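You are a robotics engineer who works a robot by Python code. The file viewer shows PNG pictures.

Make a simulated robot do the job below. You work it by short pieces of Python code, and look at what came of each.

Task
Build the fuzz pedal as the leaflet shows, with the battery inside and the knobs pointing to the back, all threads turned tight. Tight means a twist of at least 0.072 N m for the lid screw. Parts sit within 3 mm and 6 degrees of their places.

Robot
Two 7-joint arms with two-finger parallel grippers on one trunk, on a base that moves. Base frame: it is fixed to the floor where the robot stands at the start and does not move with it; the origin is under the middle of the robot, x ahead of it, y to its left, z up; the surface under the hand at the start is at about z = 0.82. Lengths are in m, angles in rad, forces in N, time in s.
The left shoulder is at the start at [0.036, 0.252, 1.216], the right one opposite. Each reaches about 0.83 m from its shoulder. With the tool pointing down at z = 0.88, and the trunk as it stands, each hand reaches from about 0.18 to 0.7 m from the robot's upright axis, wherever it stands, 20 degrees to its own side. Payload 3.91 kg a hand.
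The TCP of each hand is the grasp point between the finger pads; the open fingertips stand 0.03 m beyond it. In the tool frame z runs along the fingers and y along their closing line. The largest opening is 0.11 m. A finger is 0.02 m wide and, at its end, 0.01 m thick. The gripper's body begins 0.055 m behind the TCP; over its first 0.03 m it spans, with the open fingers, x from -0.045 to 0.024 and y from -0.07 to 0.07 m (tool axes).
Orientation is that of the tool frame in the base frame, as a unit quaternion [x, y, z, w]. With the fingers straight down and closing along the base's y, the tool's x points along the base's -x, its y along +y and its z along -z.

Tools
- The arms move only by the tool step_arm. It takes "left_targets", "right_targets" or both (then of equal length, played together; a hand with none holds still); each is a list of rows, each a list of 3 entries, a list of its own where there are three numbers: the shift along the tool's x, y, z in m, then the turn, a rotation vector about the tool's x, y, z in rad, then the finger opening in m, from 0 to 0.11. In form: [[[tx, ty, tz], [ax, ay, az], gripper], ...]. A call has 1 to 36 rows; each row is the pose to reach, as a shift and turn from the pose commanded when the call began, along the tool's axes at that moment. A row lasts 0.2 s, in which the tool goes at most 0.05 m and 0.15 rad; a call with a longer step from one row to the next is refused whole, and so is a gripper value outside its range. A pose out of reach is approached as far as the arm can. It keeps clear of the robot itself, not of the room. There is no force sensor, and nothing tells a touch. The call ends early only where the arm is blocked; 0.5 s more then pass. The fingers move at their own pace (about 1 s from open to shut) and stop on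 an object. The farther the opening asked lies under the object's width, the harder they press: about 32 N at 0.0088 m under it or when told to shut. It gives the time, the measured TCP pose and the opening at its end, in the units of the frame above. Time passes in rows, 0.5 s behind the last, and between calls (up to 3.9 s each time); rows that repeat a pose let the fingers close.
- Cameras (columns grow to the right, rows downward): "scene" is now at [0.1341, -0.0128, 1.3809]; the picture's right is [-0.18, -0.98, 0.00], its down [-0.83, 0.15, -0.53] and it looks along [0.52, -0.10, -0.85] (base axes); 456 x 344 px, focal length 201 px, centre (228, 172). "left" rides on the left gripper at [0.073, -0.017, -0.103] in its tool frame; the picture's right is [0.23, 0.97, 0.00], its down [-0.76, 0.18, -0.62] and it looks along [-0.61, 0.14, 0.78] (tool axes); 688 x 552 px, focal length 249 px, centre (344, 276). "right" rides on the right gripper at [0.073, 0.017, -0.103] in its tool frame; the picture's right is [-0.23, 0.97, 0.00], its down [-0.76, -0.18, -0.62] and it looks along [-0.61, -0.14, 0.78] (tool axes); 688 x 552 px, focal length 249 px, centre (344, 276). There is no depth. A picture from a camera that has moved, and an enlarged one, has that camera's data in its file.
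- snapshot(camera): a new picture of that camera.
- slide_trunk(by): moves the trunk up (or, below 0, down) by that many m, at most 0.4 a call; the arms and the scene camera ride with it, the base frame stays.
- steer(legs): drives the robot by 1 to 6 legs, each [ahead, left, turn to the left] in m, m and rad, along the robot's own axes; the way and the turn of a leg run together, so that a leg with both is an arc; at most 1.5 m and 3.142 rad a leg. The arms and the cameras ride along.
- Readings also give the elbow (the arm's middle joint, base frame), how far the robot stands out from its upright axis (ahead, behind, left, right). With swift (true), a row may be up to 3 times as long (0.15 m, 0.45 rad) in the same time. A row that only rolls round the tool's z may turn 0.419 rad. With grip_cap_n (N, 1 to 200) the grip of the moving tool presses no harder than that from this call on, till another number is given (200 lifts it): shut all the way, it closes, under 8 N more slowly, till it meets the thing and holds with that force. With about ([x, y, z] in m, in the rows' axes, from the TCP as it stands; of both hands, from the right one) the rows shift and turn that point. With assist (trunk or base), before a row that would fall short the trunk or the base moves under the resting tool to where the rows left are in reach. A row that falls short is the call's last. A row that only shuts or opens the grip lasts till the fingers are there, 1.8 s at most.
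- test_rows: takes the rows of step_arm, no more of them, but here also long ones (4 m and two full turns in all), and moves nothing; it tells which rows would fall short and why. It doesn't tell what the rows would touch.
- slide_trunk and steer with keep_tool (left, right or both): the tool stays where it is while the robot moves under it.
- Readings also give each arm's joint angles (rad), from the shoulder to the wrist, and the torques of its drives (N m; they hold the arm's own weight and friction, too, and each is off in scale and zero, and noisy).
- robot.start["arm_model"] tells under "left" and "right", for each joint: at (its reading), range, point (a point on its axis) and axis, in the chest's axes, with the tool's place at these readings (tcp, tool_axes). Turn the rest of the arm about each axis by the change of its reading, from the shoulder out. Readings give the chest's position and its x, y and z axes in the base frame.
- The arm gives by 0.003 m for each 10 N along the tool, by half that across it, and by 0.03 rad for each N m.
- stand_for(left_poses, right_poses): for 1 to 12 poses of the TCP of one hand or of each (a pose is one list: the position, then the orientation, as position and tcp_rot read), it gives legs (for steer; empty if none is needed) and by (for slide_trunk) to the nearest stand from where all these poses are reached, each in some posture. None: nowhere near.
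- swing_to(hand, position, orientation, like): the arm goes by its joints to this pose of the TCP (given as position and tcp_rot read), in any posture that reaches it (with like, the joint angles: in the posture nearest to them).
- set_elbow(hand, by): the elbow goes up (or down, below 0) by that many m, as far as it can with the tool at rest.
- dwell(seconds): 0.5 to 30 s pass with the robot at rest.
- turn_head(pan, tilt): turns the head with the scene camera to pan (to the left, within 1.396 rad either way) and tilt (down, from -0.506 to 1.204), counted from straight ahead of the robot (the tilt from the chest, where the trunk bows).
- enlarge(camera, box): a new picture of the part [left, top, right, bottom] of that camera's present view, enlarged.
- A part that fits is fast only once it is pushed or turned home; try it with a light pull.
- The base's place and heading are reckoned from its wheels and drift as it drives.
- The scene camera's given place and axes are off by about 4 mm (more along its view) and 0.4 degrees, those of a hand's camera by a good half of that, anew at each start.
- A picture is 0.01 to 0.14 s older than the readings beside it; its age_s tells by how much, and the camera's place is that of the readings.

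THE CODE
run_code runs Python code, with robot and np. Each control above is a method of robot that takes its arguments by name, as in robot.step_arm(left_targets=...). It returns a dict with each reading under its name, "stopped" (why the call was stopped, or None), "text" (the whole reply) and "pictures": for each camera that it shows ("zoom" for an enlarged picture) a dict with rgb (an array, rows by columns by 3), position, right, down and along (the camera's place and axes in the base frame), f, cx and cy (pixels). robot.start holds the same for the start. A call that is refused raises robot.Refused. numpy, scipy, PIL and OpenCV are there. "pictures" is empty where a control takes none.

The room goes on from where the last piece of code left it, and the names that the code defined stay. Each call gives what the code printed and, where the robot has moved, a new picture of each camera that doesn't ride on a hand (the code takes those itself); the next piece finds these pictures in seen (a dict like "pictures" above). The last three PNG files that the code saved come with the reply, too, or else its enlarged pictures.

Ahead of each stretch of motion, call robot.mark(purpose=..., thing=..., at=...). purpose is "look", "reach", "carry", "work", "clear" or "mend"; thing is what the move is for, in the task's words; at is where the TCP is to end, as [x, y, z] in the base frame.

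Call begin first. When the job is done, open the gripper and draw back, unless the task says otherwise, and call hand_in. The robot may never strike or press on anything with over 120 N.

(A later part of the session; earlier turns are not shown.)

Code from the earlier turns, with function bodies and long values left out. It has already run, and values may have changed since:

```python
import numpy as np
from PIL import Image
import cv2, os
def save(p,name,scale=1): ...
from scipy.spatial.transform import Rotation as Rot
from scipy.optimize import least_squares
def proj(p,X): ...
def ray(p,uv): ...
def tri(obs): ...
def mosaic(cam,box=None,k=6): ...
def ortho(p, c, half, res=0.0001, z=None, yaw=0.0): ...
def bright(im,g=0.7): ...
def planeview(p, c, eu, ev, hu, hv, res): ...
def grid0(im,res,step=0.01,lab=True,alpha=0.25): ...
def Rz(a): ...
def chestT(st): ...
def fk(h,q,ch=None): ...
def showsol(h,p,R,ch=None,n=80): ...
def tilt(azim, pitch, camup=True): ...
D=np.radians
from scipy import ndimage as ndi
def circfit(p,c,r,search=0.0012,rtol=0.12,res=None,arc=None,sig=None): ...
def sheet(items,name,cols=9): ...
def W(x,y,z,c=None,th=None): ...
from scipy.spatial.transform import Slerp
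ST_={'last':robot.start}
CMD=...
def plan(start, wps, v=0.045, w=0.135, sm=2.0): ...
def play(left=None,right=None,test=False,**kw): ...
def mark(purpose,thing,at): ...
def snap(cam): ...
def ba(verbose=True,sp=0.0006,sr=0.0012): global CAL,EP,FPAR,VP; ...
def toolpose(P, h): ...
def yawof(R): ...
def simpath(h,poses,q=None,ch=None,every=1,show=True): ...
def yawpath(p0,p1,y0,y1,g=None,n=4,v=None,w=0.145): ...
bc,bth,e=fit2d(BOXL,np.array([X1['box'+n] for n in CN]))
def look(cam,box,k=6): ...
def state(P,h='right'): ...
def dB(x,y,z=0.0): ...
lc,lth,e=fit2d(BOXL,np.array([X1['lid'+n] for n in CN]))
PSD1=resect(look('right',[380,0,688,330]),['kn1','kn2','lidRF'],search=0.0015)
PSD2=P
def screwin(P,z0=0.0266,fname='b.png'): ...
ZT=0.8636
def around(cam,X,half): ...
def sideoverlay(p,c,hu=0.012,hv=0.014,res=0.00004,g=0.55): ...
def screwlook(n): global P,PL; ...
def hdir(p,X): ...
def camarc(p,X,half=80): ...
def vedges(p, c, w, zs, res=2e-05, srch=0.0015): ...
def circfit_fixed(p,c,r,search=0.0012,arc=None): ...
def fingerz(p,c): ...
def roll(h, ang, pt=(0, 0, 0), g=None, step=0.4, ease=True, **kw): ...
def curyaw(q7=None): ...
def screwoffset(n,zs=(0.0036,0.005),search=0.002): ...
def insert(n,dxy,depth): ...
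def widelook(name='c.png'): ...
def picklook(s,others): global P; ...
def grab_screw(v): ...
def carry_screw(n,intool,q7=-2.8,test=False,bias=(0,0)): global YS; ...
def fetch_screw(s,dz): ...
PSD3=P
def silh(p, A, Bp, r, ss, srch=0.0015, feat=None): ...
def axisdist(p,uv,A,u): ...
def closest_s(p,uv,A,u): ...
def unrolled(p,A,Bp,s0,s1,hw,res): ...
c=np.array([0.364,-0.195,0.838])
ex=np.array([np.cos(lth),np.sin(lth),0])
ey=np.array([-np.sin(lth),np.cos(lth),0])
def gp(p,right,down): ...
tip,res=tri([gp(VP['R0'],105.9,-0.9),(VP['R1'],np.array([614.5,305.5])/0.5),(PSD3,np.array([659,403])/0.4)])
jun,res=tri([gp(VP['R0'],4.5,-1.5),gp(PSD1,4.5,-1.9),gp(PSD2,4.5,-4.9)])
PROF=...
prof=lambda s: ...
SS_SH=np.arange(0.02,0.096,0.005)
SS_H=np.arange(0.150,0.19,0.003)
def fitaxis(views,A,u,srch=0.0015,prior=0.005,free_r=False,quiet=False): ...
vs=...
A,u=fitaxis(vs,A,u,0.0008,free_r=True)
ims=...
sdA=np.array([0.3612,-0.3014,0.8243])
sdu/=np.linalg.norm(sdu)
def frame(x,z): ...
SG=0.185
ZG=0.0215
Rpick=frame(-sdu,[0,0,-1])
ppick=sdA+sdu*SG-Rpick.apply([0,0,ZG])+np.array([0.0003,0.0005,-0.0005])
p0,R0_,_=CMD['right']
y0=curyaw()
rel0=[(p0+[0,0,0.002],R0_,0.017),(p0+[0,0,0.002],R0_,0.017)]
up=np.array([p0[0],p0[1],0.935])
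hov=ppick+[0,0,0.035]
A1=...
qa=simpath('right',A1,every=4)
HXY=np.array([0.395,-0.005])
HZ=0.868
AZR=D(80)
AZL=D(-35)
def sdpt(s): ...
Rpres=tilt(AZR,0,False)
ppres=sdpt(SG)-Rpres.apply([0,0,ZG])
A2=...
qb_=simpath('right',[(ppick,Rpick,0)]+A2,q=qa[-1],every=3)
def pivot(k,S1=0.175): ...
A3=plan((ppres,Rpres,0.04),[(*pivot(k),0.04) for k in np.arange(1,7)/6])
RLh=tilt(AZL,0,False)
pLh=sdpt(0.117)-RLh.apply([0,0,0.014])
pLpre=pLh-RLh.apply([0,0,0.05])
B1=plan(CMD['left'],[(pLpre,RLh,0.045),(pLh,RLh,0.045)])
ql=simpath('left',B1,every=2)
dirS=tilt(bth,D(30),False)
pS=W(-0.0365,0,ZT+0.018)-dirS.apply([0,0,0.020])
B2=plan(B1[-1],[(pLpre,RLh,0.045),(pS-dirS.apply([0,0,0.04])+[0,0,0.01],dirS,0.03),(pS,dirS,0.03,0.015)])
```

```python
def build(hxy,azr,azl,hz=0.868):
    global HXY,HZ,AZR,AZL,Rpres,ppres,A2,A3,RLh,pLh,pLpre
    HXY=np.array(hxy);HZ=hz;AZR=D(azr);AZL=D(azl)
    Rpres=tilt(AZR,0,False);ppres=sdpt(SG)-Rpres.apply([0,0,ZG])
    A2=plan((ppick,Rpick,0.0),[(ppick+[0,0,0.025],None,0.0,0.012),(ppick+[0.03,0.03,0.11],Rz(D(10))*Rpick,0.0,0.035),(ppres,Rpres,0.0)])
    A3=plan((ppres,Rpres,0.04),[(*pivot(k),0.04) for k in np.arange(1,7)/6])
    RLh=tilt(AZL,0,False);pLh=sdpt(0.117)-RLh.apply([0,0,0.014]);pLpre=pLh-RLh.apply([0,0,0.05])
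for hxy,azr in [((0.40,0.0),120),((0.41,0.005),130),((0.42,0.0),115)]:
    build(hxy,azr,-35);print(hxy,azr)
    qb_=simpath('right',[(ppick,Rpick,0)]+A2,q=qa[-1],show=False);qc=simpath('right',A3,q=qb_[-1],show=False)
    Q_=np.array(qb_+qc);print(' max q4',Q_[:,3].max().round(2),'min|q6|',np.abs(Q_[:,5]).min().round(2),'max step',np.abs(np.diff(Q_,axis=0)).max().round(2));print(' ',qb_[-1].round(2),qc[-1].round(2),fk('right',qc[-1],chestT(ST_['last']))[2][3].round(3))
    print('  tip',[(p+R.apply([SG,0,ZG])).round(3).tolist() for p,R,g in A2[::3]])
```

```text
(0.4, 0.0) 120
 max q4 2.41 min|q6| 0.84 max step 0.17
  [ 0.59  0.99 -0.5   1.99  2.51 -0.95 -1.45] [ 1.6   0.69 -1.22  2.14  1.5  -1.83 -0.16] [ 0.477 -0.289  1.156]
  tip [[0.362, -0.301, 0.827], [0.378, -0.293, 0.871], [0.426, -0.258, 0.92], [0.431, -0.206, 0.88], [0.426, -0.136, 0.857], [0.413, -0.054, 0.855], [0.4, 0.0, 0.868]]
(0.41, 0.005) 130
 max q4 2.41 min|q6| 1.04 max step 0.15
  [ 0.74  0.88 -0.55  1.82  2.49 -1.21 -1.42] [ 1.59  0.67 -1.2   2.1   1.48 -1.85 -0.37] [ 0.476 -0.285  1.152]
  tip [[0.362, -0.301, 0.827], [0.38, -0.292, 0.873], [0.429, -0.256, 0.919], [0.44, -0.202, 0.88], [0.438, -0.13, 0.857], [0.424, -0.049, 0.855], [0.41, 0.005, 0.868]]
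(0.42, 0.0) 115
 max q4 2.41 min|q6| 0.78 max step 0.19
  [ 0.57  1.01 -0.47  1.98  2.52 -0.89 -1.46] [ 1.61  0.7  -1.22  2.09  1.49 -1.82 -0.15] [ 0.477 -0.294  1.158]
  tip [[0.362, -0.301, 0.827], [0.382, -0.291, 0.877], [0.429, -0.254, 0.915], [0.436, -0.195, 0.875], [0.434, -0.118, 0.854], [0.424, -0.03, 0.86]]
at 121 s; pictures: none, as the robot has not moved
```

```python
import inspect
print(SG,ZG,ppick,Rpick.as_matrix(),hov,up,D(1))
for nm,L_ in (('rel0',rel0),('A1',A1)):
    print(nm,len(L_))
    for p_,R_,g_ in L_: print(p_.round(4),round(yawof(R_),1),g_)
print(pS,dirS)
print(ST_['last']['text'])
Sx=snap('scene') if True else None
save(Sx['rgb'] if isinstance(Sx,dict) else Sx,'s.png') if False else None
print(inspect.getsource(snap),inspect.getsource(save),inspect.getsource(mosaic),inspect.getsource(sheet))
```

```text
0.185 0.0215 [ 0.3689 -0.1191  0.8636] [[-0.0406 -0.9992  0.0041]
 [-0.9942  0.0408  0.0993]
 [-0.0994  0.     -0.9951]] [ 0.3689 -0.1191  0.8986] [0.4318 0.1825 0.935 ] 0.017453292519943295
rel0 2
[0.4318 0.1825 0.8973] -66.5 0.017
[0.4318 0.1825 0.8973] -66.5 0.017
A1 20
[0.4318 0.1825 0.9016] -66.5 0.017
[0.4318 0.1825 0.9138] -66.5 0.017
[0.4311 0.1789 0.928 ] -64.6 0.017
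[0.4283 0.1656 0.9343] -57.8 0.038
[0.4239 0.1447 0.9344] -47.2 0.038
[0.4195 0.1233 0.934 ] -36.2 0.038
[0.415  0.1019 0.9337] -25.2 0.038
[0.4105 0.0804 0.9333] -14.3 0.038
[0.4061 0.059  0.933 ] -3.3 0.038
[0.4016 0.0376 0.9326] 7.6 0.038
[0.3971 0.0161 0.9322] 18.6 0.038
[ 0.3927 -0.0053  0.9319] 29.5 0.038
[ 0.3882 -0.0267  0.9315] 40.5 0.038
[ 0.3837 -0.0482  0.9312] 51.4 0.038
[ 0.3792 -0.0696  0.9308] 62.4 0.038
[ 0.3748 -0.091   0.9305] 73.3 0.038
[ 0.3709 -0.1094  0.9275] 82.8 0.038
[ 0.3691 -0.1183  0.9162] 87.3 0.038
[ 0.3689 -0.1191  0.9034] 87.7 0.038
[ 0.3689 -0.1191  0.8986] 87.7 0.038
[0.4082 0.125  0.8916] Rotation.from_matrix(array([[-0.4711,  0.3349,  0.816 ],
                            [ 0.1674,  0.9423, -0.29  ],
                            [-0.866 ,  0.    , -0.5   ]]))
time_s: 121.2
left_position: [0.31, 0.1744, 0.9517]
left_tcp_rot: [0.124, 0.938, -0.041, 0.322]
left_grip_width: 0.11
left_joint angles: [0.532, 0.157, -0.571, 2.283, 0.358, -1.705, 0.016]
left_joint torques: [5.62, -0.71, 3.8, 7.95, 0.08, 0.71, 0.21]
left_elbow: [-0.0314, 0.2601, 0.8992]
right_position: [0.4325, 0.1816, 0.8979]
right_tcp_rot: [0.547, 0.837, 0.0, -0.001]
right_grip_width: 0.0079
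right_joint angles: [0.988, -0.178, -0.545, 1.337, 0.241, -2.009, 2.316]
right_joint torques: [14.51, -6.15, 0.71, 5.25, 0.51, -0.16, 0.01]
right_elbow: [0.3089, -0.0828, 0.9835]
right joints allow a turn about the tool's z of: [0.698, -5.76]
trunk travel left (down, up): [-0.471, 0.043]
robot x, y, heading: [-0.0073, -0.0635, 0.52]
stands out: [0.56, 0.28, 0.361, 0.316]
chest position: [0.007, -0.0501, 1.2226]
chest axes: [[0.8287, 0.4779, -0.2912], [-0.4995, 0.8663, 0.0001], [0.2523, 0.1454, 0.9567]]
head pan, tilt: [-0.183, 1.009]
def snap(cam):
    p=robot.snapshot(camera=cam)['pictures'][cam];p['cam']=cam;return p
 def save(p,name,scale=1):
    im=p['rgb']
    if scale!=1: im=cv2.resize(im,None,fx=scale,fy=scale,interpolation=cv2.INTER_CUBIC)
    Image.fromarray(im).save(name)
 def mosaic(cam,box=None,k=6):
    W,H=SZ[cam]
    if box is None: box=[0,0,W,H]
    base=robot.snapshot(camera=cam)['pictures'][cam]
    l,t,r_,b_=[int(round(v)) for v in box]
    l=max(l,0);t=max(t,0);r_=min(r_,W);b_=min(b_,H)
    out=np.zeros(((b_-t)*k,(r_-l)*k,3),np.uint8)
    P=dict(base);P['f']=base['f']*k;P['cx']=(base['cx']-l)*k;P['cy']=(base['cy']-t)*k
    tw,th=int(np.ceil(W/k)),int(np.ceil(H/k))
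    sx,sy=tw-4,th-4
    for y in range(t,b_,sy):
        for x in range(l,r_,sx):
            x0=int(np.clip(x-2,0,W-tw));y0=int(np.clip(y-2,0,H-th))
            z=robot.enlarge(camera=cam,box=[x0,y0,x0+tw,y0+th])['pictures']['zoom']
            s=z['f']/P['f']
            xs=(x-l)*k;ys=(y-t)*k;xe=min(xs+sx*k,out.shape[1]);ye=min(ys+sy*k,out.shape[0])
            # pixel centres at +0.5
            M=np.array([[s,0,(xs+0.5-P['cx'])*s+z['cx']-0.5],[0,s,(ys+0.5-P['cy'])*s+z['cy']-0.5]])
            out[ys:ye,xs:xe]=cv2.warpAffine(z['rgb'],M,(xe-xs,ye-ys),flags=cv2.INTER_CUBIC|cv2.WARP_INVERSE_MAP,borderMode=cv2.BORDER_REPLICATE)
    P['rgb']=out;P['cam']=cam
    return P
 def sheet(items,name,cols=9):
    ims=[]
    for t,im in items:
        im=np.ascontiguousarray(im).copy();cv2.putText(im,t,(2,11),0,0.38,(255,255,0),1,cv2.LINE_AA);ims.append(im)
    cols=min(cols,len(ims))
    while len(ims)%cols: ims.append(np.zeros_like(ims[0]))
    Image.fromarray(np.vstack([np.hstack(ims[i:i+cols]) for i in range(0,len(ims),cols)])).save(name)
at 121 s; pictures: none, as the robot has not moved
```

```python
Sx=mosaic('scene',None,3);save(Sx,'a.png')
Lx=snap('left');save(Lx,'b.png')
Rx=snap('right');save(Rx,'c.png')
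```

```text
at 121 s; pictures: a.png, b.png, c.png
```

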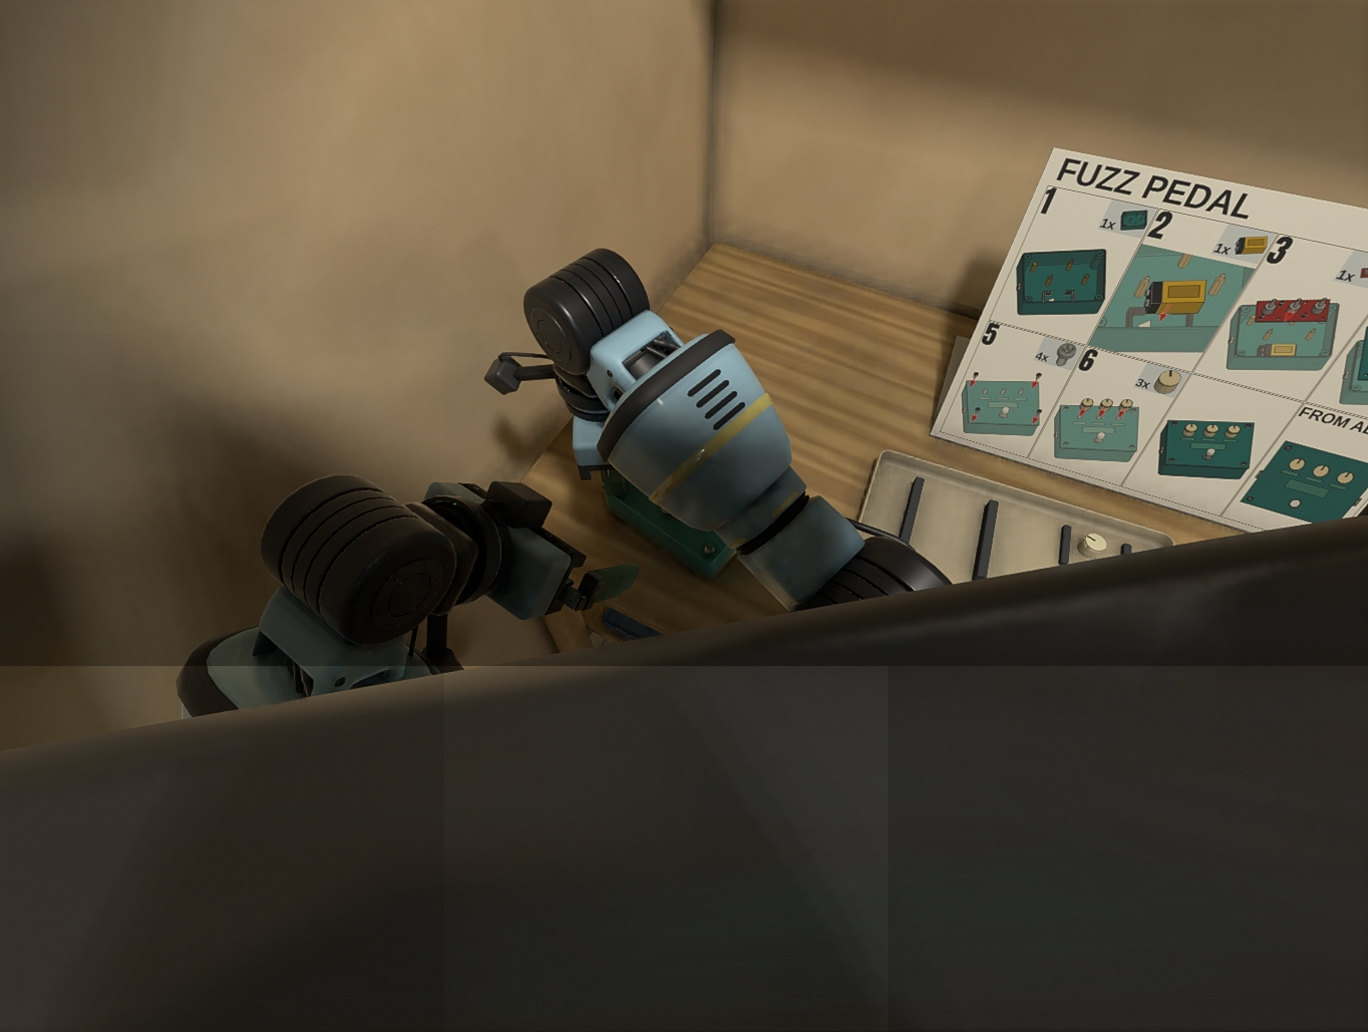

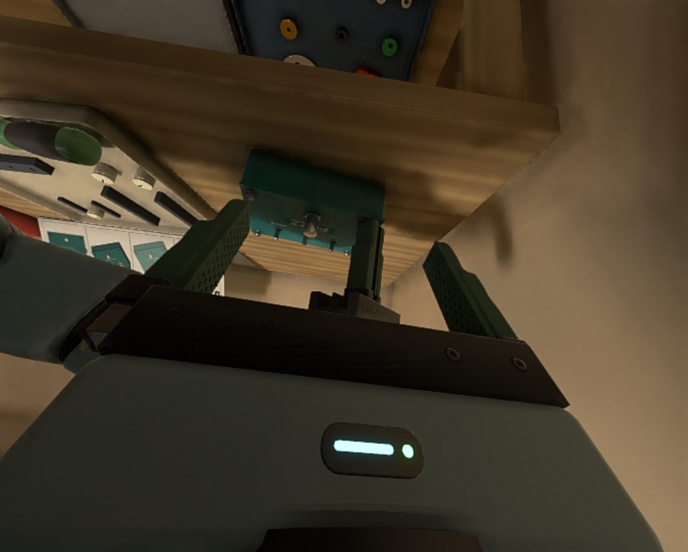

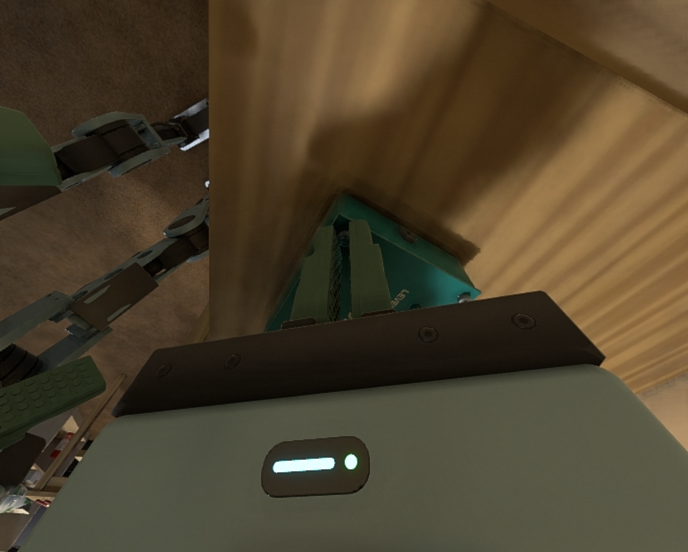

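```python
for h in ('left','right'):
    print([j['range'] for j in robot.start['arm_model'][h]['joints']] if 'joints' in robot.start['arm_model'][h] else robot.start['arm_model'][h])
ch=chestT(ST_['last'])
for h in ('left','right'):
    print(h,fk(h,np.array(ST_['last'][h+'_joint angles']),ch)[2].round(3))
```

```text
{'at': [2.57471, 0.12479, -2.1951, 1.42157, 2.37749, -1.28788, 0.94387], 'range': [[-1.15192, 2.96706], [-0.40143, 2.56563], [-2.56563, 2.56563], [0.03491, 2.51327], [-2.86234, 2.86234], [-2.00713, 2.00713], [-3.00197, 3.00197]], 'point': [[0.02, 0.182, 0.0], [0.02, 0.252, 0.0], [0.0732, 0.2644, 0.0836], [0.2138, 0.2693, 0.2717], [0.2881, 0.2001, 0.2875], [0.4177, 0.0377, 0.2663], [0.4338, 0.0376, 0.2137]], 'axis': [[0.0, -1.0, 0.0], [-0.8436, 0.0, 0.537], [-0.5328, -0.1244, -0.837], [0.6454, 0.58, -0.4971], [-0.6204, 0.7776, 0.1017], [-0.7742, -0.5867, -0.2373], [-0.2932, 0.0001, 0.9561]], 'slides': [False, False, False, False, False, False, False], 'tcp': [0.4734, 0.0376, 0.0846], 'tool_axes': [[-0.9561, 0.0, -0.2932], [0.0, 1.0, -0.0001], [0.2932, -0.0001, -0.9561]]}
{'at': [-0.15062, 2.2623, 0.5037, 2.09963, 2.09579, -1.23587, 0.7662], 'range': [[-1.15192, 2.96706], [-0.40143, 2.56563], [-2.56563, 2.56563], [0.03491, 2.51327], [-2.86234, 2.86234], [-2.00713, 2.00713], [-3.00197, 3.00197]], 'point': [[0.02, -0.182, 0.0], [0.02, -0.252, 0.0], [0.0296, -0.3289, 0.0629], [0.0795, -0.4991, 0.2169], [0.1694, -0.4501, 0.2256], [0.3256, -0.3134, 0.2017], [0.3417, -0.3134, 0.1492]], 'axis': [[0.0, -1.0, 0.0], [-0.9887, 0.0, 0.15], [0.0957, -0.7703, 0.6304], [-0.376, 0.5585, 0.7395], [0.7475, 0.6544, -0.1141], [0.6623, -0.7211, 0.2035], [0.2937, 0.0, -0.9559]], 'slides': [False, False, False, False, False, False, False], 'tcp': [0.3814, -0.3134, 0.0201], 'tool_axes':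 [[-0.9559, 0.0007, -0.2937], [0.0006, 1.0, 0.0002], [0.2937, 0.0, -0.9559]]}
left [[-0.067  0.117  1.217]
 [-0.102  0.178  1.217]
 [-0.09   0.203  1.121]
 [-0.032  0.26   0.901]
 [ 0.056  0.245  0.951]
 [ 0.197  0.204  1.101]
 [ 0.229  0.195  1.057]]
right [[ 0.114 -0.198  1.217]
 [ 0.149 -0.259  1.217]
 [ 0.195 -0.212  1.141]
 [ 0.309 -0.081  0.983]
 [ 0.356  0.009  0.999]
 [ 0.432  0.182  1.087]
 [ 0.432  0.182  1.032]]
at 121 s; pictures: none, as the robot has not moved
```

```python
for yaw in (87.7,-92.3):
    Rk=Rpick if yaw>0 else Rpick*Rot.from_rotvec([0,0,np.pi])
    pk=sdA+sdu*0.121-Rk.apply([0,0,0.022])
    print(yaw,pk);showsol('left',pk,Rk,ch,60)
print(PROF)
```

```text
87.7 [ 0.366  -0.1833  0.8582]
-92.3 [ 0.366  -0.1833  0.8582]
[[0.016  0.003 ]
 [0.1015 0.003 ]
 [0.108  0.013 ]
 [0.111  0.0133]
 [0.116  0.0127]
 [0.121  0.0123]
 [0.127  0.0127]
 [0.135  0.0142]
 [0.148  0.0161]
 [0.193  0.0162]]
at 121 s; pictures: none, as the robot has not moved
```

```python
SL=0.1205
def build(hxy,azr,azl,hz=0.875):
    global HXY,HZ,AZR,AZL,Rpres,ppres,A2,A3,RLh,pLh,pLpre,TIP0
    HXY=np.array(hxy);HZ=hz;AZR=D(azr);AZL=D(azl)
    Rpres=tilt(AZR,0,False);ppres=sdpt(SG)-Rpres.apply([0,0,ZG])
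    TIP0=np.array([SG,0,ZG])
    sl=Slerp([0,1],Rot.concatenate([Rpick,Rpres]));t0=ppick+Rpick.apply(TIP0)+[0,0,0.06];t1=sdpt(0)
    wp=[(ppick+[0,0,0.02],None,0.0,0.012),(ppick+[0,0,0.06],None,0.0,0.03)]
    for k in np.arange(1,7)/6:
        R=sl(k);wp.append((t0+(t1-t0)*k-R.apply(TIP0),R,0.0))
    A2=plan((ppick,Rpick,0.0),wp)
    A3=plan((ppres,Rpres,0.045),[(*pivot(k),0.045) for k in np.arange(1,7)/6])
    RLh=tilt(AZL,0,False);pLh=sdpt(SL)-RLh.apply([0,0,0.014]);pLpre=pLh-RLh.apply([0,0,0.05])
build((0.40,0.0),120,-35)
p_,R_,_=CMD['right']
rel0=[(p_+[0,0,0.002],R_,0.0),(p_+[0,0,0.002],R_,0.017)]
A1=plan(rel0[-1],[(up,None,0.017,0.02)]+yawpath(up,hov+[0,0,0.03],D(-66.5),D(87.7),0.038,4)[:-1]+[(hov+[0,0,0.03],Rpick,0.038,None,0.145),(hov,Rpick,0.038,0.02)])
print(len(A1),len(A2),len(A3))
qa=simpath('right',A1+[(ppick,Rpick,0)],every=5)
qb_=simpath('right',A2,qa[-1],every=3)
print('tips',[ (p+R.apply(TIP0)).round(3).tolist() for p,R,g in A2[::2]])
qc=simpath('right',A3,qb_[-1],every=2)
```

```text
24 17 14
[ 1.02 -0.14 -0.61  1.34  0.33 -2.01  2.38] elb [ 0.322 -0.087  0.988] gap 0.415 err 0.0
[ 1.15  0.17 -0.89  1.62  0.81 -2.    2.26] elb [ 0.394 -0.155  1.014] gap 0.474 err 0.0
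[ 1.12  0.43 -0.97  1.94  0.98 -1.98  1.68] elb [ 0.416 -0.239  1.016] gap 0.555 err 0.0
[ 1.09  0.7  -1.02  2.2   1.1  -1.88  1.05] elb [ 0.425 -0.326  1.04 ] gap 0.64 err 0.0
[ 1.02  1.06 -1.04  2.45  1.12 -1.62  0.32] elb [ 0.404 -0.432  1.087] gap 0.748 err 0.0
[ 0.89  1.08 -1.13  2.36  0.94 -1.46  0.18] elb [ 0.387 -0.445  1.074] gap 0.763 err 0.0
[ 0.9   1.08 -1.12  2.37  0.95 -1.47  0.19] elb [ 0.387 -0.445  1.075] gap 0.763 err 0.0
[ 0.98  1.11 -1.05  2.45  1.1  -1.54  0.21] elb [ 0.397 -0.446  1.093] gap 0.763 err 0.0
[ 1.    1.17 -0.89  2.47  1.33 -1.27  0.05] elb [ 0.396 -0.46   1.114] gap 0.776 err 0.0
[ 0.93  1.25 -0.77  2.4   1.65 -0.91 -0.31] elb [ 0.383 -0.481  1.128] gap 0.799 err 0.0
[ 0.75  1.22 -0.64  2.25  2.16 -0.75 -0.94] elb [ 0.371 -0.485  1.111] gap 0.805 err 0.0
[ 0.61  1.02 -0.5   2.03  2.49 -0.92 -1.4 ] elb [ 0.358 -0.457  1.048] gap 0.779 err 0.0
[ 0.6   1.   -0.49  2.    2.51 -0.95 -1.43] elb [ 0.357 -0.453  1.041] gap 0.774 err 0.0
tips [[0.362, -0.301, 0.827], [0.362, -0.301, 0.854], [0.365, -0.28, 0.883], [0.371, -0.229, 0.881], [0.378, -0.178, 0.879], [0.384, -0.127, 0.877], [0.391, -0.076, 0.876], [0.397, -0.025, 0.874], [0.4, 0.0, 0.875]]
[ 0.62  1.01 -0.51  2.01  2.49 -0.94 -1.4 ] elb [ 0.361 -0.454  1.047] gap 0.775 err 0.0
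[ 0.8   1.09 -0.63  2.08  2.29 -0.91 -1.17] elb [ 0.382 -0.456  1.081] gap 0.775 err 0.0
[ 1.03  1.11 -0.77  2.15  2.03 -0.99 -0.86] elb [ 0.405 -0.444  1.107] gap 0.759 err 0.0
[ 1.23  1.04 -0.88  2.18  1.81 -1.17 -0.59] elb [ 0.428 -0.416  1.121] gap 0.729 err 0.0
[ 1.39  0.93 -0.98  2.19  1.66 -1.4  -0.4 ] elb [ 0.45  -0.377  1.133] gap 0.688 err 0.0
[ 1.52  0.81 -1.1   2.18  1.57 -1.63 -0.26] elb [ 0.468 -0.333  1.146] gap 0.641 err 0.0
[ 1.61  0.7  -1.2   2.14  1.52 -1.81 -0.17] elb [ 0.477 -0.294  1.158] gap 0.602 err 0.0
[ 1.62  0.69 -1.21  2.14  1.51 -1.84 -0.16] elb [ 0.477 -0.288  1.16 ] gap 0.596 err 0.0
at 121 s; pictures: none, as the robot has not moved
```

```python
mark('clear','lid screw',up)
r=play(right=rel0)
mark('reach','screwdriver',hov)
r=play(right=A1)
Pk=look('right',[200,60,470,330],4);save(Pk,'a.png')
print(state(Pk))
```

```text
TEXT ["right joints allow a turn about the tool's z of: [0.698, -5.76]"]
t=122.0 right [0.4313 0.1826 0.8977] err mm [-0.5  0.1  0.4] mrad [-0.6  2.8  2.5] g 0.0172
   q [ 0.998 -0.161 -0.571  1.344  0.278 -2.009  2.34 ] elbow [0.3137, -0.0827, 0.9845] tq [17.79, -5.73, 1.28, 6.52, 0.1, 0.08, -0.03]
TEXT ["right joints allow a turn about the tool's z of: [2.793, -3.316]"]
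t=127.2 right [ 0.3687 -0.1203  0.9   ] err mm [-0.2 -1.2  1.4] mrad [-4.8  0.7 -0.2] g 0.0375
   q [ 1.246  1.14  -1.405  2.428  1.075 -1.41   0.279] elbow [0.4106, -0.4383, 1.1211] tq [9.71, 5.26, 5.29, 2.21, -0.13, 0.33, 0.0]
tcp box [  -8.92 -244.48  899.26] yaw 107.24 tilt [ 3.3 95.3] minus cmd [-0.25 -1.25  0.69]
(array([ 0.3687, -0.1204,  0.8993]), Rotation.from_matrix(array([[-0.0403, -0.9992,  0.0033],
                            [-0.9946,  0.0405,  0.0953],
                            [-0.0954,  0.0006, -0.9954]])))
at 127 s; pictures: scene, a.png
```

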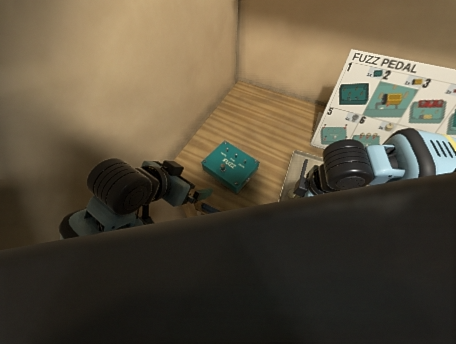

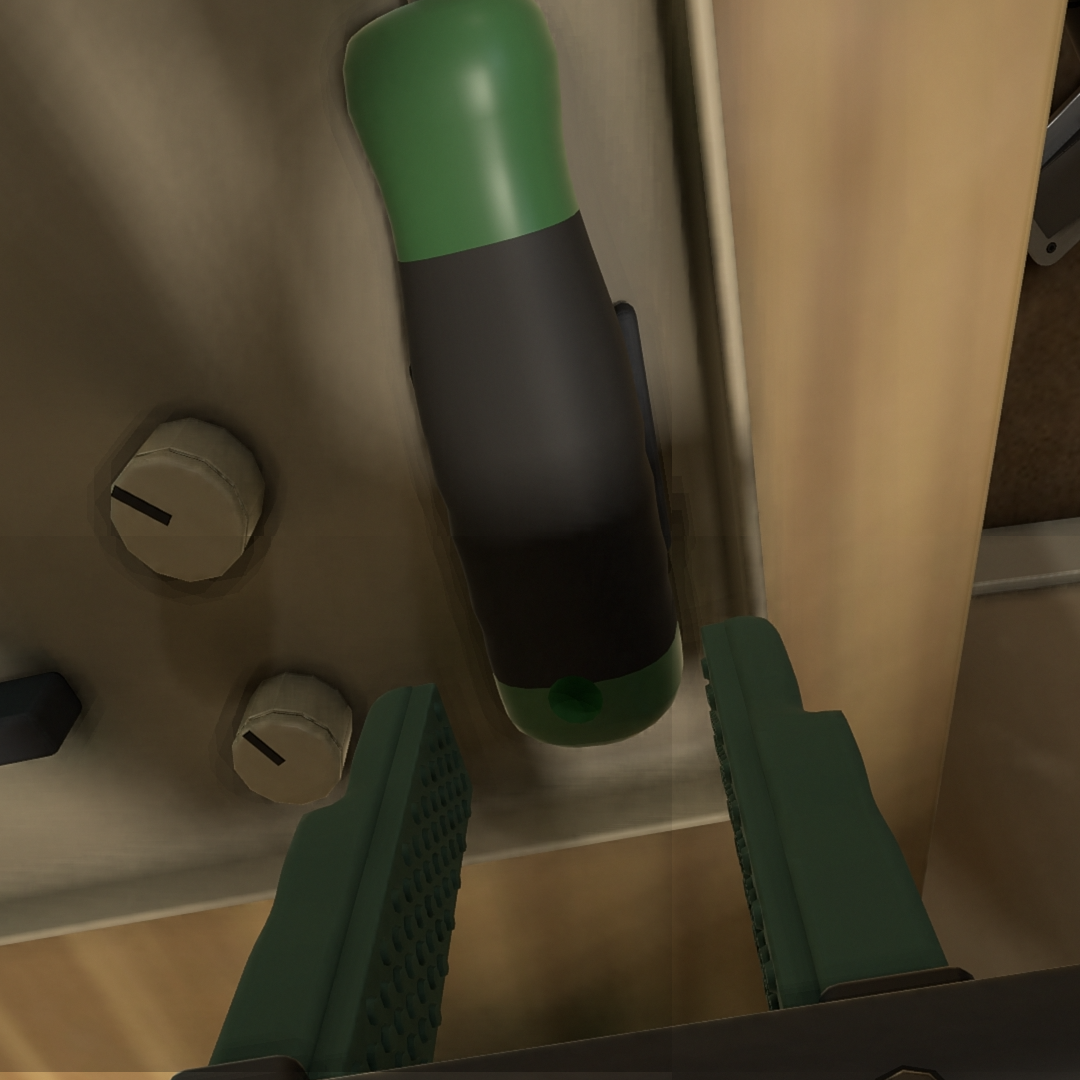

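```python
PSD4=look('right',[170,0,470,300],4)
A_,u_=fitaxis([(PSD4,np.r_[np.arange(0.108,0.137,0.002),np.arange(0.178,0.192,0.002)])],sdA,sdu,prior=0.0007,srch=0.002)
print(A_+u_*0.185,sdA+sdu*0.185,u_,sdu)
for z,nm in ((0.839,'a.png'),):
    im=grid0(bright(ortho(PSD4,[0.385,-0.13,z],(0.06,0.05),0.00015,yaw=0),0.7),0.00015,0.005,alpha=0.15)
    Image.fromarray(im).save(nm)
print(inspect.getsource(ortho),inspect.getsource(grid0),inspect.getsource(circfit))
```

```text
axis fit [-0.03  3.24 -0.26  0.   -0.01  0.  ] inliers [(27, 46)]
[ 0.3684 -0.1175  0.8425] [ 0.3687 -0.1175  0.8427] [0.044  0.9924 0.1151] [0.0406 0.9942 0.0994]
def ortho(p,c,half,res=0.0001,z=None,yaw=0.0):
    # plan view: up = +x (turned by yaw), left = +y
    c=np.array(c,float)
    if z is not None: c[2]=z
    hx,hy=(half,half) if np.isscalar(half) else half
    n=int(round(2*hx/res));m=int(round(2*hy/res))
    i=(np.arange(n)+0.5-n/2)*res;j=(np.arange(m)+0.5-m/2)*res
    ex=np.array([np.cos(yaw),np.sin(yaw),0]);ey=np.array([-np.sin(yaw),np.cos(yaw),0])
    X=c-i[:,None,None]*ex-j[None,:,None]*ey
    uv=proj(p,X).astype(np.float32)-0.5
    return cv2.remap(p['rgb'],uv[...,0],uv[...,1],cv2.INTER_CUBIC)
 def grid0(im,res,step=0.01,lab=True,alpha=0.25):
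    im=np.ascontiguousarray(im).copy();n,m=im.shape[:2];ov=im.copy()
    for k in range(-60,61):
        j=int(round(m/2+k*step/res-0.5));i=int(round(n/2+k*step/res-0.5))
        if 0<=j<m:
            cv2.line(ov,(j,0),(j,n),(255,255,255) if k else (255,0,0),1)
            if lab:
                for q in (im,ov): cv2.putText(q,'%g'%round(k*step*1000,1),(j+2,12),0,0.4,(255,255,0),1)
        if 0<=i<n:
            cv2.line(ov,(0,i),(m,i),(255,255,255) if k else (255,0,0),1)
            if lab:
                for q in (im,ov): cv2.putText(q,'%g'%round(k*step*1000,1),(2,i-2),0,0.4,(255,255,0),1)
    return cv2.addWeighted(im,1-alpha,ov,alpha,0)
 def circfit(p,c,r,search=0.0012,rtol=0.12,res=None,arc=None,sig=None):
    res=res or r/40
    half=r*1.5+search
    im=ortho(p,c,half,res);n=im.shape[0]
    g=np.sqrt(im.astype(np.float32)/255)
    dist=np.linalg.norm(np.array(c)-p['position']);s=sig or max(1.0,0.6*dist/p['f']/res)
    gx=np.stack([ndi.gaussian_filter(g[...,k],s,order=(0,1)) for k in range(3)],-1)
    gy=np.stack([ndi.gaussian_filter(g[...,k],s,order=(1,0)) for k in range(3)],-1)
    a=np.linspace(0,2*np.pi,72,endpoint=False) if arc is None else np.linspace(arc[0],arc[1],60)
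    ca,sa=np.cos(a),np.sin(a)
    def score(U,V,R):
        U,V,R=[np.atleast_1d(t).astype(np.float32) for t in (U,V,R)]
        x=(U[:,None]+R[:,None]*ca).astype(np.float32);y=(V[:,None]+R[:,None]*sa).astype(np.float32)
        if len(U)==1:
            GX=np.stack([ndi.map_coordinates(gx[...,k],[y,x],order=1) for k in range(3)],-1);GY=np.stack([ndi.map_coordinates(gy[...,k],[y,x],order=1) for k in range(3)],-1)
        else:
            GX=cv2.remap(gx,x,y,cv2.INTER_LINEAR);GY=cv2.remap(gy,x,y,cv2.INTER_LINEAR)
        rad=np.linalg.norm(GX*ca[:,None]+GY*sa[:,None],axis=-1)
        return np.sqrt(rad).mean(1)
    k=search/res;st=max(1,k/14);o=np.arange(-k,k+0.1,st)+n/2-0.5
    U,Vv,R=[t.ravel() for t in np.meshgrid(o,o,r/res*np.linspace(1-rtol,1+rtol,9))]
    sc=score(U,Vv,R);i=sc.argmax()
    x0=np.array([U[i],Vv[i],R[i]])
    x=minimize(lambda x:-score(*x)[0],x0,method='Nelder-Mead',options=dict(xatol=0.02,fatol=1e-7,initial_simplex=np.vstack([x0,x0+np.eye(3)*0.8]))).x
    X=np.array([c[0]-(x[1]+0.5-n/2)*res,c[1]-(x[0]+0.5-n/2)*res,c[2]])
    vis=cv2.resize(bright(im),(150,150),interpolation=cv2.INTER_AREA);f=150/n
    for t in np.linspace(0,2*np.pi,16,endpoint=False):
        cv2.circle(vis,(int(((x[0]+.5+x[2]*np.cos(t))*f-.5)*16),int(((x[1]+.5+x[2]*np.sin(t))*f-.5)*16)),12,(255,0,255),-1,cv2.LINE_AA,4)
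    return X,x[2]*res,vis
at 127 s; pictures: a.png
```

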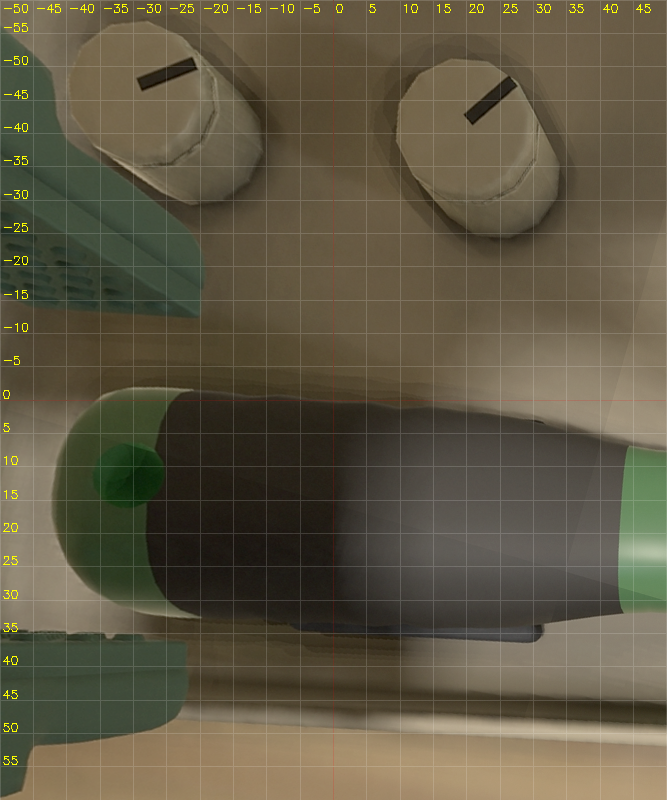

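```python
ppk=ppick+[0.0007,0.0012,0]
mark('reach','screwdriver',ppk)
ps=plan(CMD['right'],[(ppk+[0,0,0.024],Rpick,0.038,0.012),(ppk,Rpick,0.038,0.008)],sm=1.0)
ps+=[(ppk,Rpick,0.038),(ppk,Rpick,0.0)]
r=play(right=ps)
PSD5=look('right',[150,0,480,320],3);save(PSD5,'a.png')
tp5,tR5=state(PSD5)
A5,u5=fitaxis([(PSD5,np.r_[np.arange(0.06,0.1,0.003),np.arange(0.108,0.137,0.002)])],sdA,sdu,prior=0.0007,srch=0.002)
print('axis in tool',tR5.inv().apply(A5+u5*0.185-tp5)*1000,tR5.inv().apply(u5))
```

```text
TEXT ["right joints allow a turn about the tool's z of: [3.316, -3.316]"]
t=129.1 right [ 0.3699 -0.1191  0.8631] err mm [ 0.3 -1.2 -0.5] mrad [ 1.   3.4 -0.1] g 0.0322
   q [ 1.176  1.115 -1.443  2.363  0.983 -1.342  0.264] elbow [0.4103, -0.4394, 1.1113] tq [9.72, 4.72, 5.28, 3.49, -0.19, 0.18, -0.01]
tcp box [  -8.15 -242.7   863.59] yaw 107.13 tilt [  0.7 101.3] minus cmd [ 0.37 -1.03  0.01]
axis fit [-0.02 -0.03  0.88  0.13 -0.2  -0.37] inliers [(25, 37)]
axis in tool [ 0.7107  0.5149 21.2869] [-1.     -0.0025  0.0039]
at 129 s; pictures: scene, a.png
```

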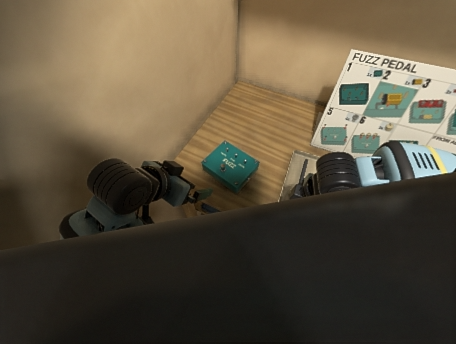

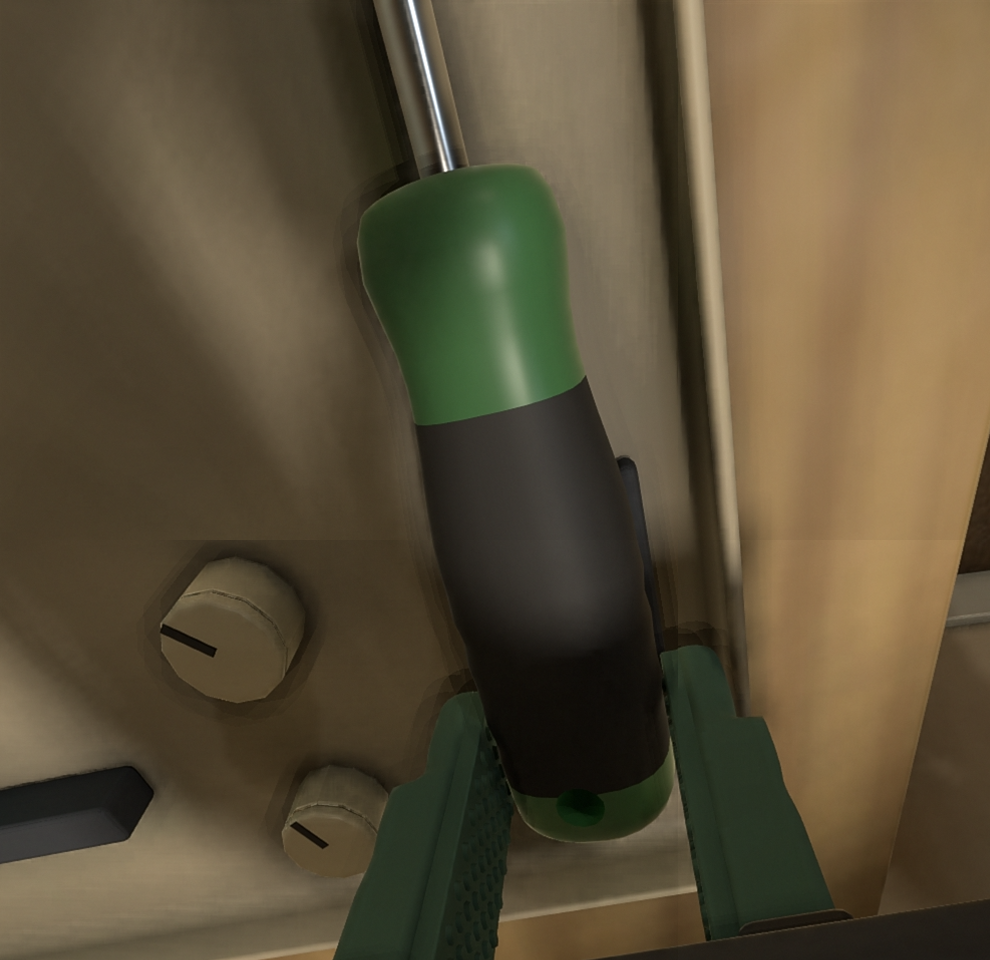

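```python
ppick0=ppick.copy();ppick=ppk.copy()
SG=0.1857;ZG=0.0213
build((0.40,0.0),120,-35)
B1=plan(CMD['left'],[(pLpre+[-0.01,0.03,0],None or Slerp([0,1],Rot.concatenate([CMD['left'][1],RLh]))(0.8),0.05),(pLpre,RLh,0.05)],v=0.02,w=0.09)
B1=[tuple(CMD['left'])]*max(0,len(A2)-len(B1))+B1
print(len(A2),len(B1))
ql=simpath('left',B1+[(pLh,RLh,0.05)],every=4)
qb_=simpath('right',A2,every=4);qc=simpath('right',A3,qb_[-1],every=4)
play(left=B1,right=A2,test=True)
```

```text
17 17
[ 0.53  0.16 -0.57  2.28  0.36 -1.7   0.02] elb [-0.032  0.26   0.9  ] gap 0.113 err 0.0
[ 0.52  0.16 -0.57  2.29  0.36 -1.68  0.01] elb [-0.035  0.259  0.9  ] gap 0.115 err 0.0
[ 0.41  0.15 -0.59  2.31  0.41 -1.32 -0.09] elb [-0.066  0.239  0.89 ] gap 0.139 err 0.0
[ 0.34  0.16 -0.65  2.25  0.55 -0.9  -0.27] elb [-0.087  0.227  0.886] gap 0.153 err 0.0
[ 0.38  0.2  -0.78  2.11  0.76 -0.51 -0.49] elb [-0.082  0.24   0.889] gap 0.139 err 0.0
[ 0.45  0.06 -0.81  1.96  0.72 -0.51 -0.49] elb [-0.041  0.212  0.89 ] gap 0.162 err 0.0
[ 1.18  1.11 -1.44  2.37  0.98 -1.35  0.27] elb [ 0.41  -0.438  1.11 ] gap 0.753 err 0.0
[ 1.3   1.17 -1.32  2.47  1.2  -1.36  0.24] elb [ 0.414 -0.447  1.139] gap 0.761 err 0.0
[ 1.29  1.29 -1.17  2.43  1.56 -0.9  -0.15] elb [ 0.397 -0.476  1.162] gap 0.792 err 0.0
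[ 1.09  1.31 -1.04  2.25  2.32 -0.64 -1.07] elb [ 0.384 -0.487  1.151] gap 0.805 err 0.0
[ 0.86  1.15 -0.87  2.    2.79 -0.85 -1.67] elb [ 0.384 -0.464  1.096] gap 0.782 err 0.0
[ 0.89  1.16 -0.88  2.01  2.75 -0.83 -1.63] elb [ 0.385 -0.465  1.101] gap 0.783 err 0.0
[ 1.32  1.19 -1.13  2.15  2.16 -0.85 -0.96] elb [ 0.415 -0.451  1.151] gap 0.765 err 0.0
[ 1.64  1.   -1.28  2.19  1.74 -1.24 -0.42] elb [ 0.455 -0.388  1.18 ] gap 0.698 err 0.0
[ 1.82  0.74 -1.44  2.15  1.6  -1.64 -0.17] elb [ 0.48  -0.302  1.208] gap 0.61 err 0.0
[ 1.83  0.73 -1.45  2.14  1.6  -1.67 -0.16] elb [ 0.481 -0.296  1.21 ] gap 0.604 err 0.0
17 rows: every row is in reach
at 129 s; pictures: scene
```

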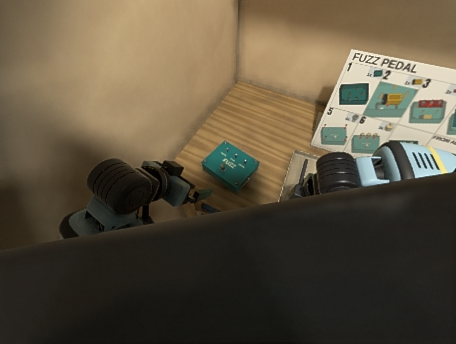

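```python
mark('carry','screwdriver',ppres)
r=play(left=B1,right=A2)
PLs=look('left',[150,60,540,340],3);Lv=dict(PLs);Lv['rgb']=bright(PLs['rgb'][::-1,::-1],0.6);save(Lv,'a.png')
PRs=look('right',[150,0,480,320],3);save(PRs,'b.png')
```

```text
TEXT ["left joints allow a turn about the tool's z of: [5.411, -0.698]", "right joints allow a turn about the tool's z of: [4.712, -1.92]"]
t=132.9 left [0.349  0.0367 0.9961] err mm [ 1.4 -0.   0.6] mrad [-1.   6.2  2.2] g 0.0502
   q [ 0.379  0.185 -0.773  2.11   0.761 -0.527 -0.485] elbow [-0.0806, 0.2388, 0.8868] tq [4.16, -1.99, 3.41, 10.52, 0.51, 1.05, 0.26]
t=132.9 right [ 0.4091 -0.0183  1.0618] err mm [-1.5  0.1  1.1] mrad [-2.1  7.7 -1.6] g 0.0322
   q [ 0.766  1.121 -0.735  2.012  2.705 -0.86  -1.59 ] elbow [0.3774, -0.4659, 1.0809] tq [11.56, 9.67, 7.01, 3.19, 0.76, 0.25, 0.02]
at 133 s; pictures: scene, a.png, b.png
```

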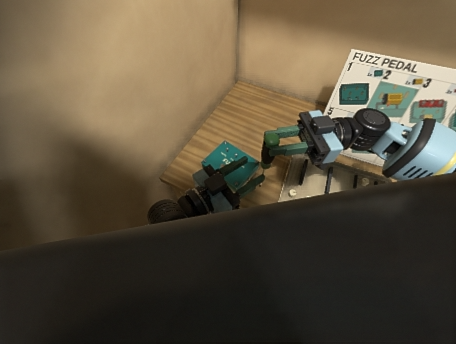

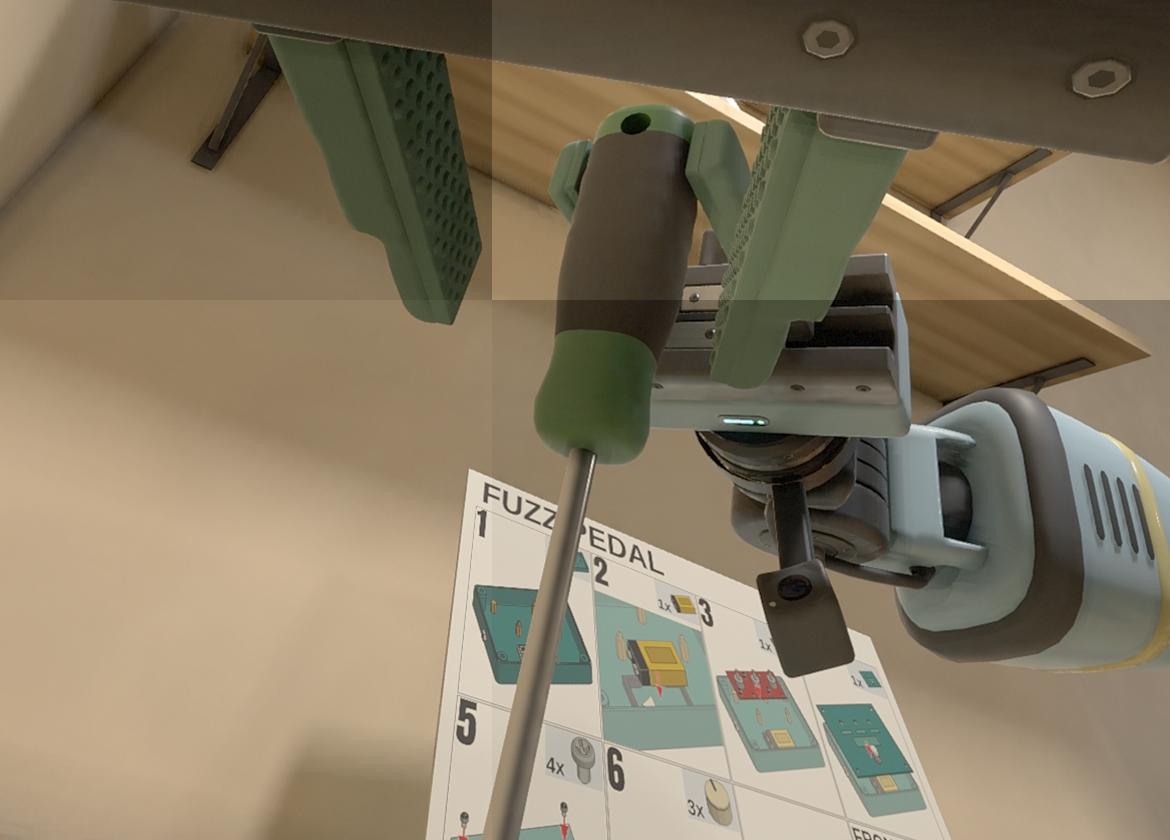

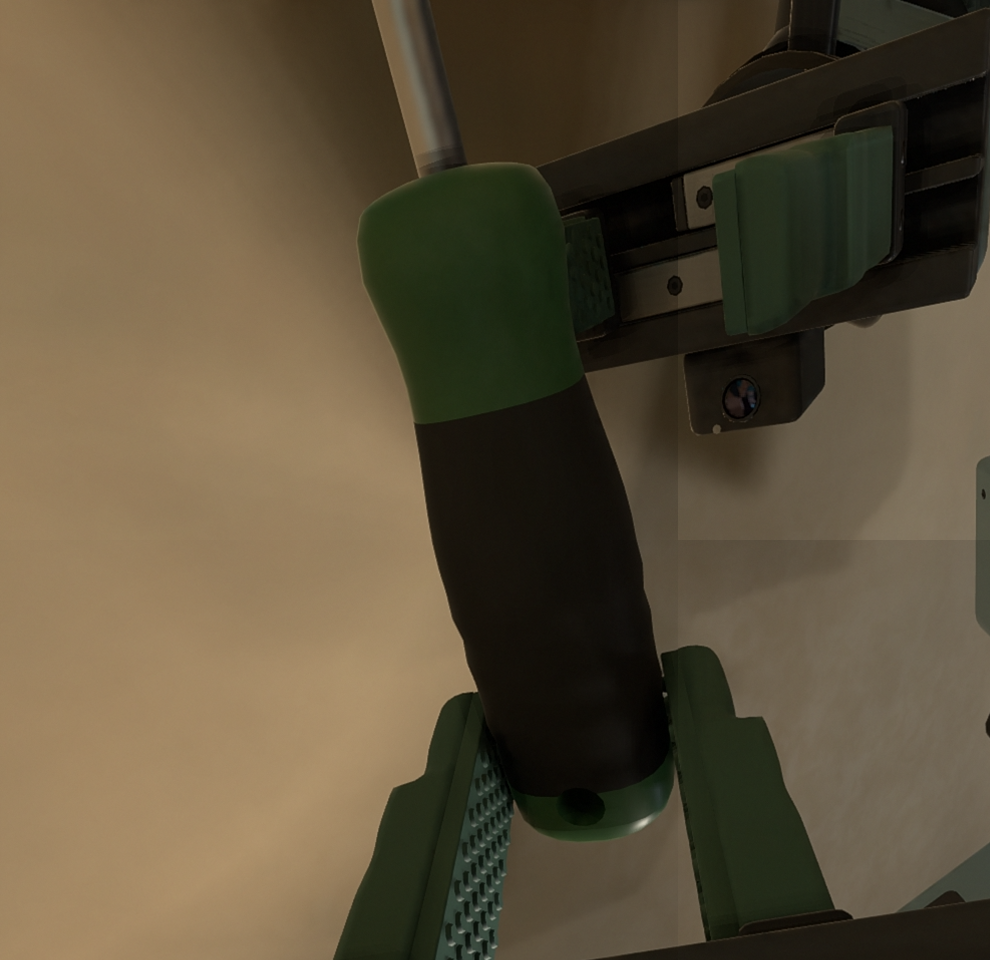

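```python
tpR,tRR=toolpose(PRs,'right');tpL,tRL=toolpose(PLs,'left')
A0=tpR+tRR.apply([SG,0.0,ZG]);u0=tRR.apply([-1,0,0])
ssA=np.r_[np.arange(0.02,0.1,0.003),np.arange(0.108,0.137,0.002)]
Ar,ur=fitaxis([(PRs,ssA)],A0,u0,prior=0.001,srch=0.002)
print('in right tool',tRR.inv().apply(Ar+ur*0.1857-tpR)*1000,tRR.inv().apply(ur))
Al,ul=fitaxis([(PLs,np.r_[ssA,np.arange(0.14,0.17,0.002)])],A0,u0,prior=0.002,srch=0.003)
print('left view only',Al+ul*SL,ul,'pred',A0+u0*SL,u0)
Ab,ub=fitaxis([(PLs,np.r_[ssA,np.arange(0.14,0.17,0.002)]),(PRs,ssA)],A0,u0,prior=0.002,srch=0.003)
print('both',Ab+ub*SL,ub)
for nm,(A_,u_) in (('pred',(A0,u0)),('left',(Al,ul)),('both',(Ab,ub))):print(nm,'in left tool',tRL.inv().apply(A_+u_*SL-tpL)*1000,tRL.inv().apply(u_))
LF_=look('left',None or [0,0,688,552],2);Lv=dict(LF_);Lv['rgb']=bright(LF_['rgb'][::-1,::-1],0.7);save(Lv,'a.png')
print(LF_['position'])
```

```text
axis fit [-0.01  1.78  2.22 -0.54 -0.01 -0.01] inliers [(29, 37)]
in right tool [ 0.024  -0.2215 23.3839] [-0.9999 -0.0107  0.012 ]
axis fit [-1.57  2.79  1.32  0.63 -0.02  0.02] inliers [(77, 102)]
left view only [ 0.3976 -0.0008  0.9965] [0.0085 0.0199 0.9998] pred [ 0.399  -0.0002  0.9966] [0.0077 0.0018 1.    ]
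axis fit [-3.25  1.99  0.82  0.4   0.02  0.03] inliers [(76, 102), (21, 37)]
both [ 0.3986 -0.0014  0.9965] [0.0029 0.0231 0.9997]
pred in left tool [-0.5535 -1.2072 61.9868] [-1.      0.0011  0.0028]
left in left tool [-0.5374 -2.5382 61.2916] [-0.9998  0.0164 -0.0068]
both in left tool [-0.5252 -2.4555 62.3655] [-0.9998  0.0158 -0.0133]
[0.2539 0.0815 0.9231]
at 133 s; pictures: a.png
```

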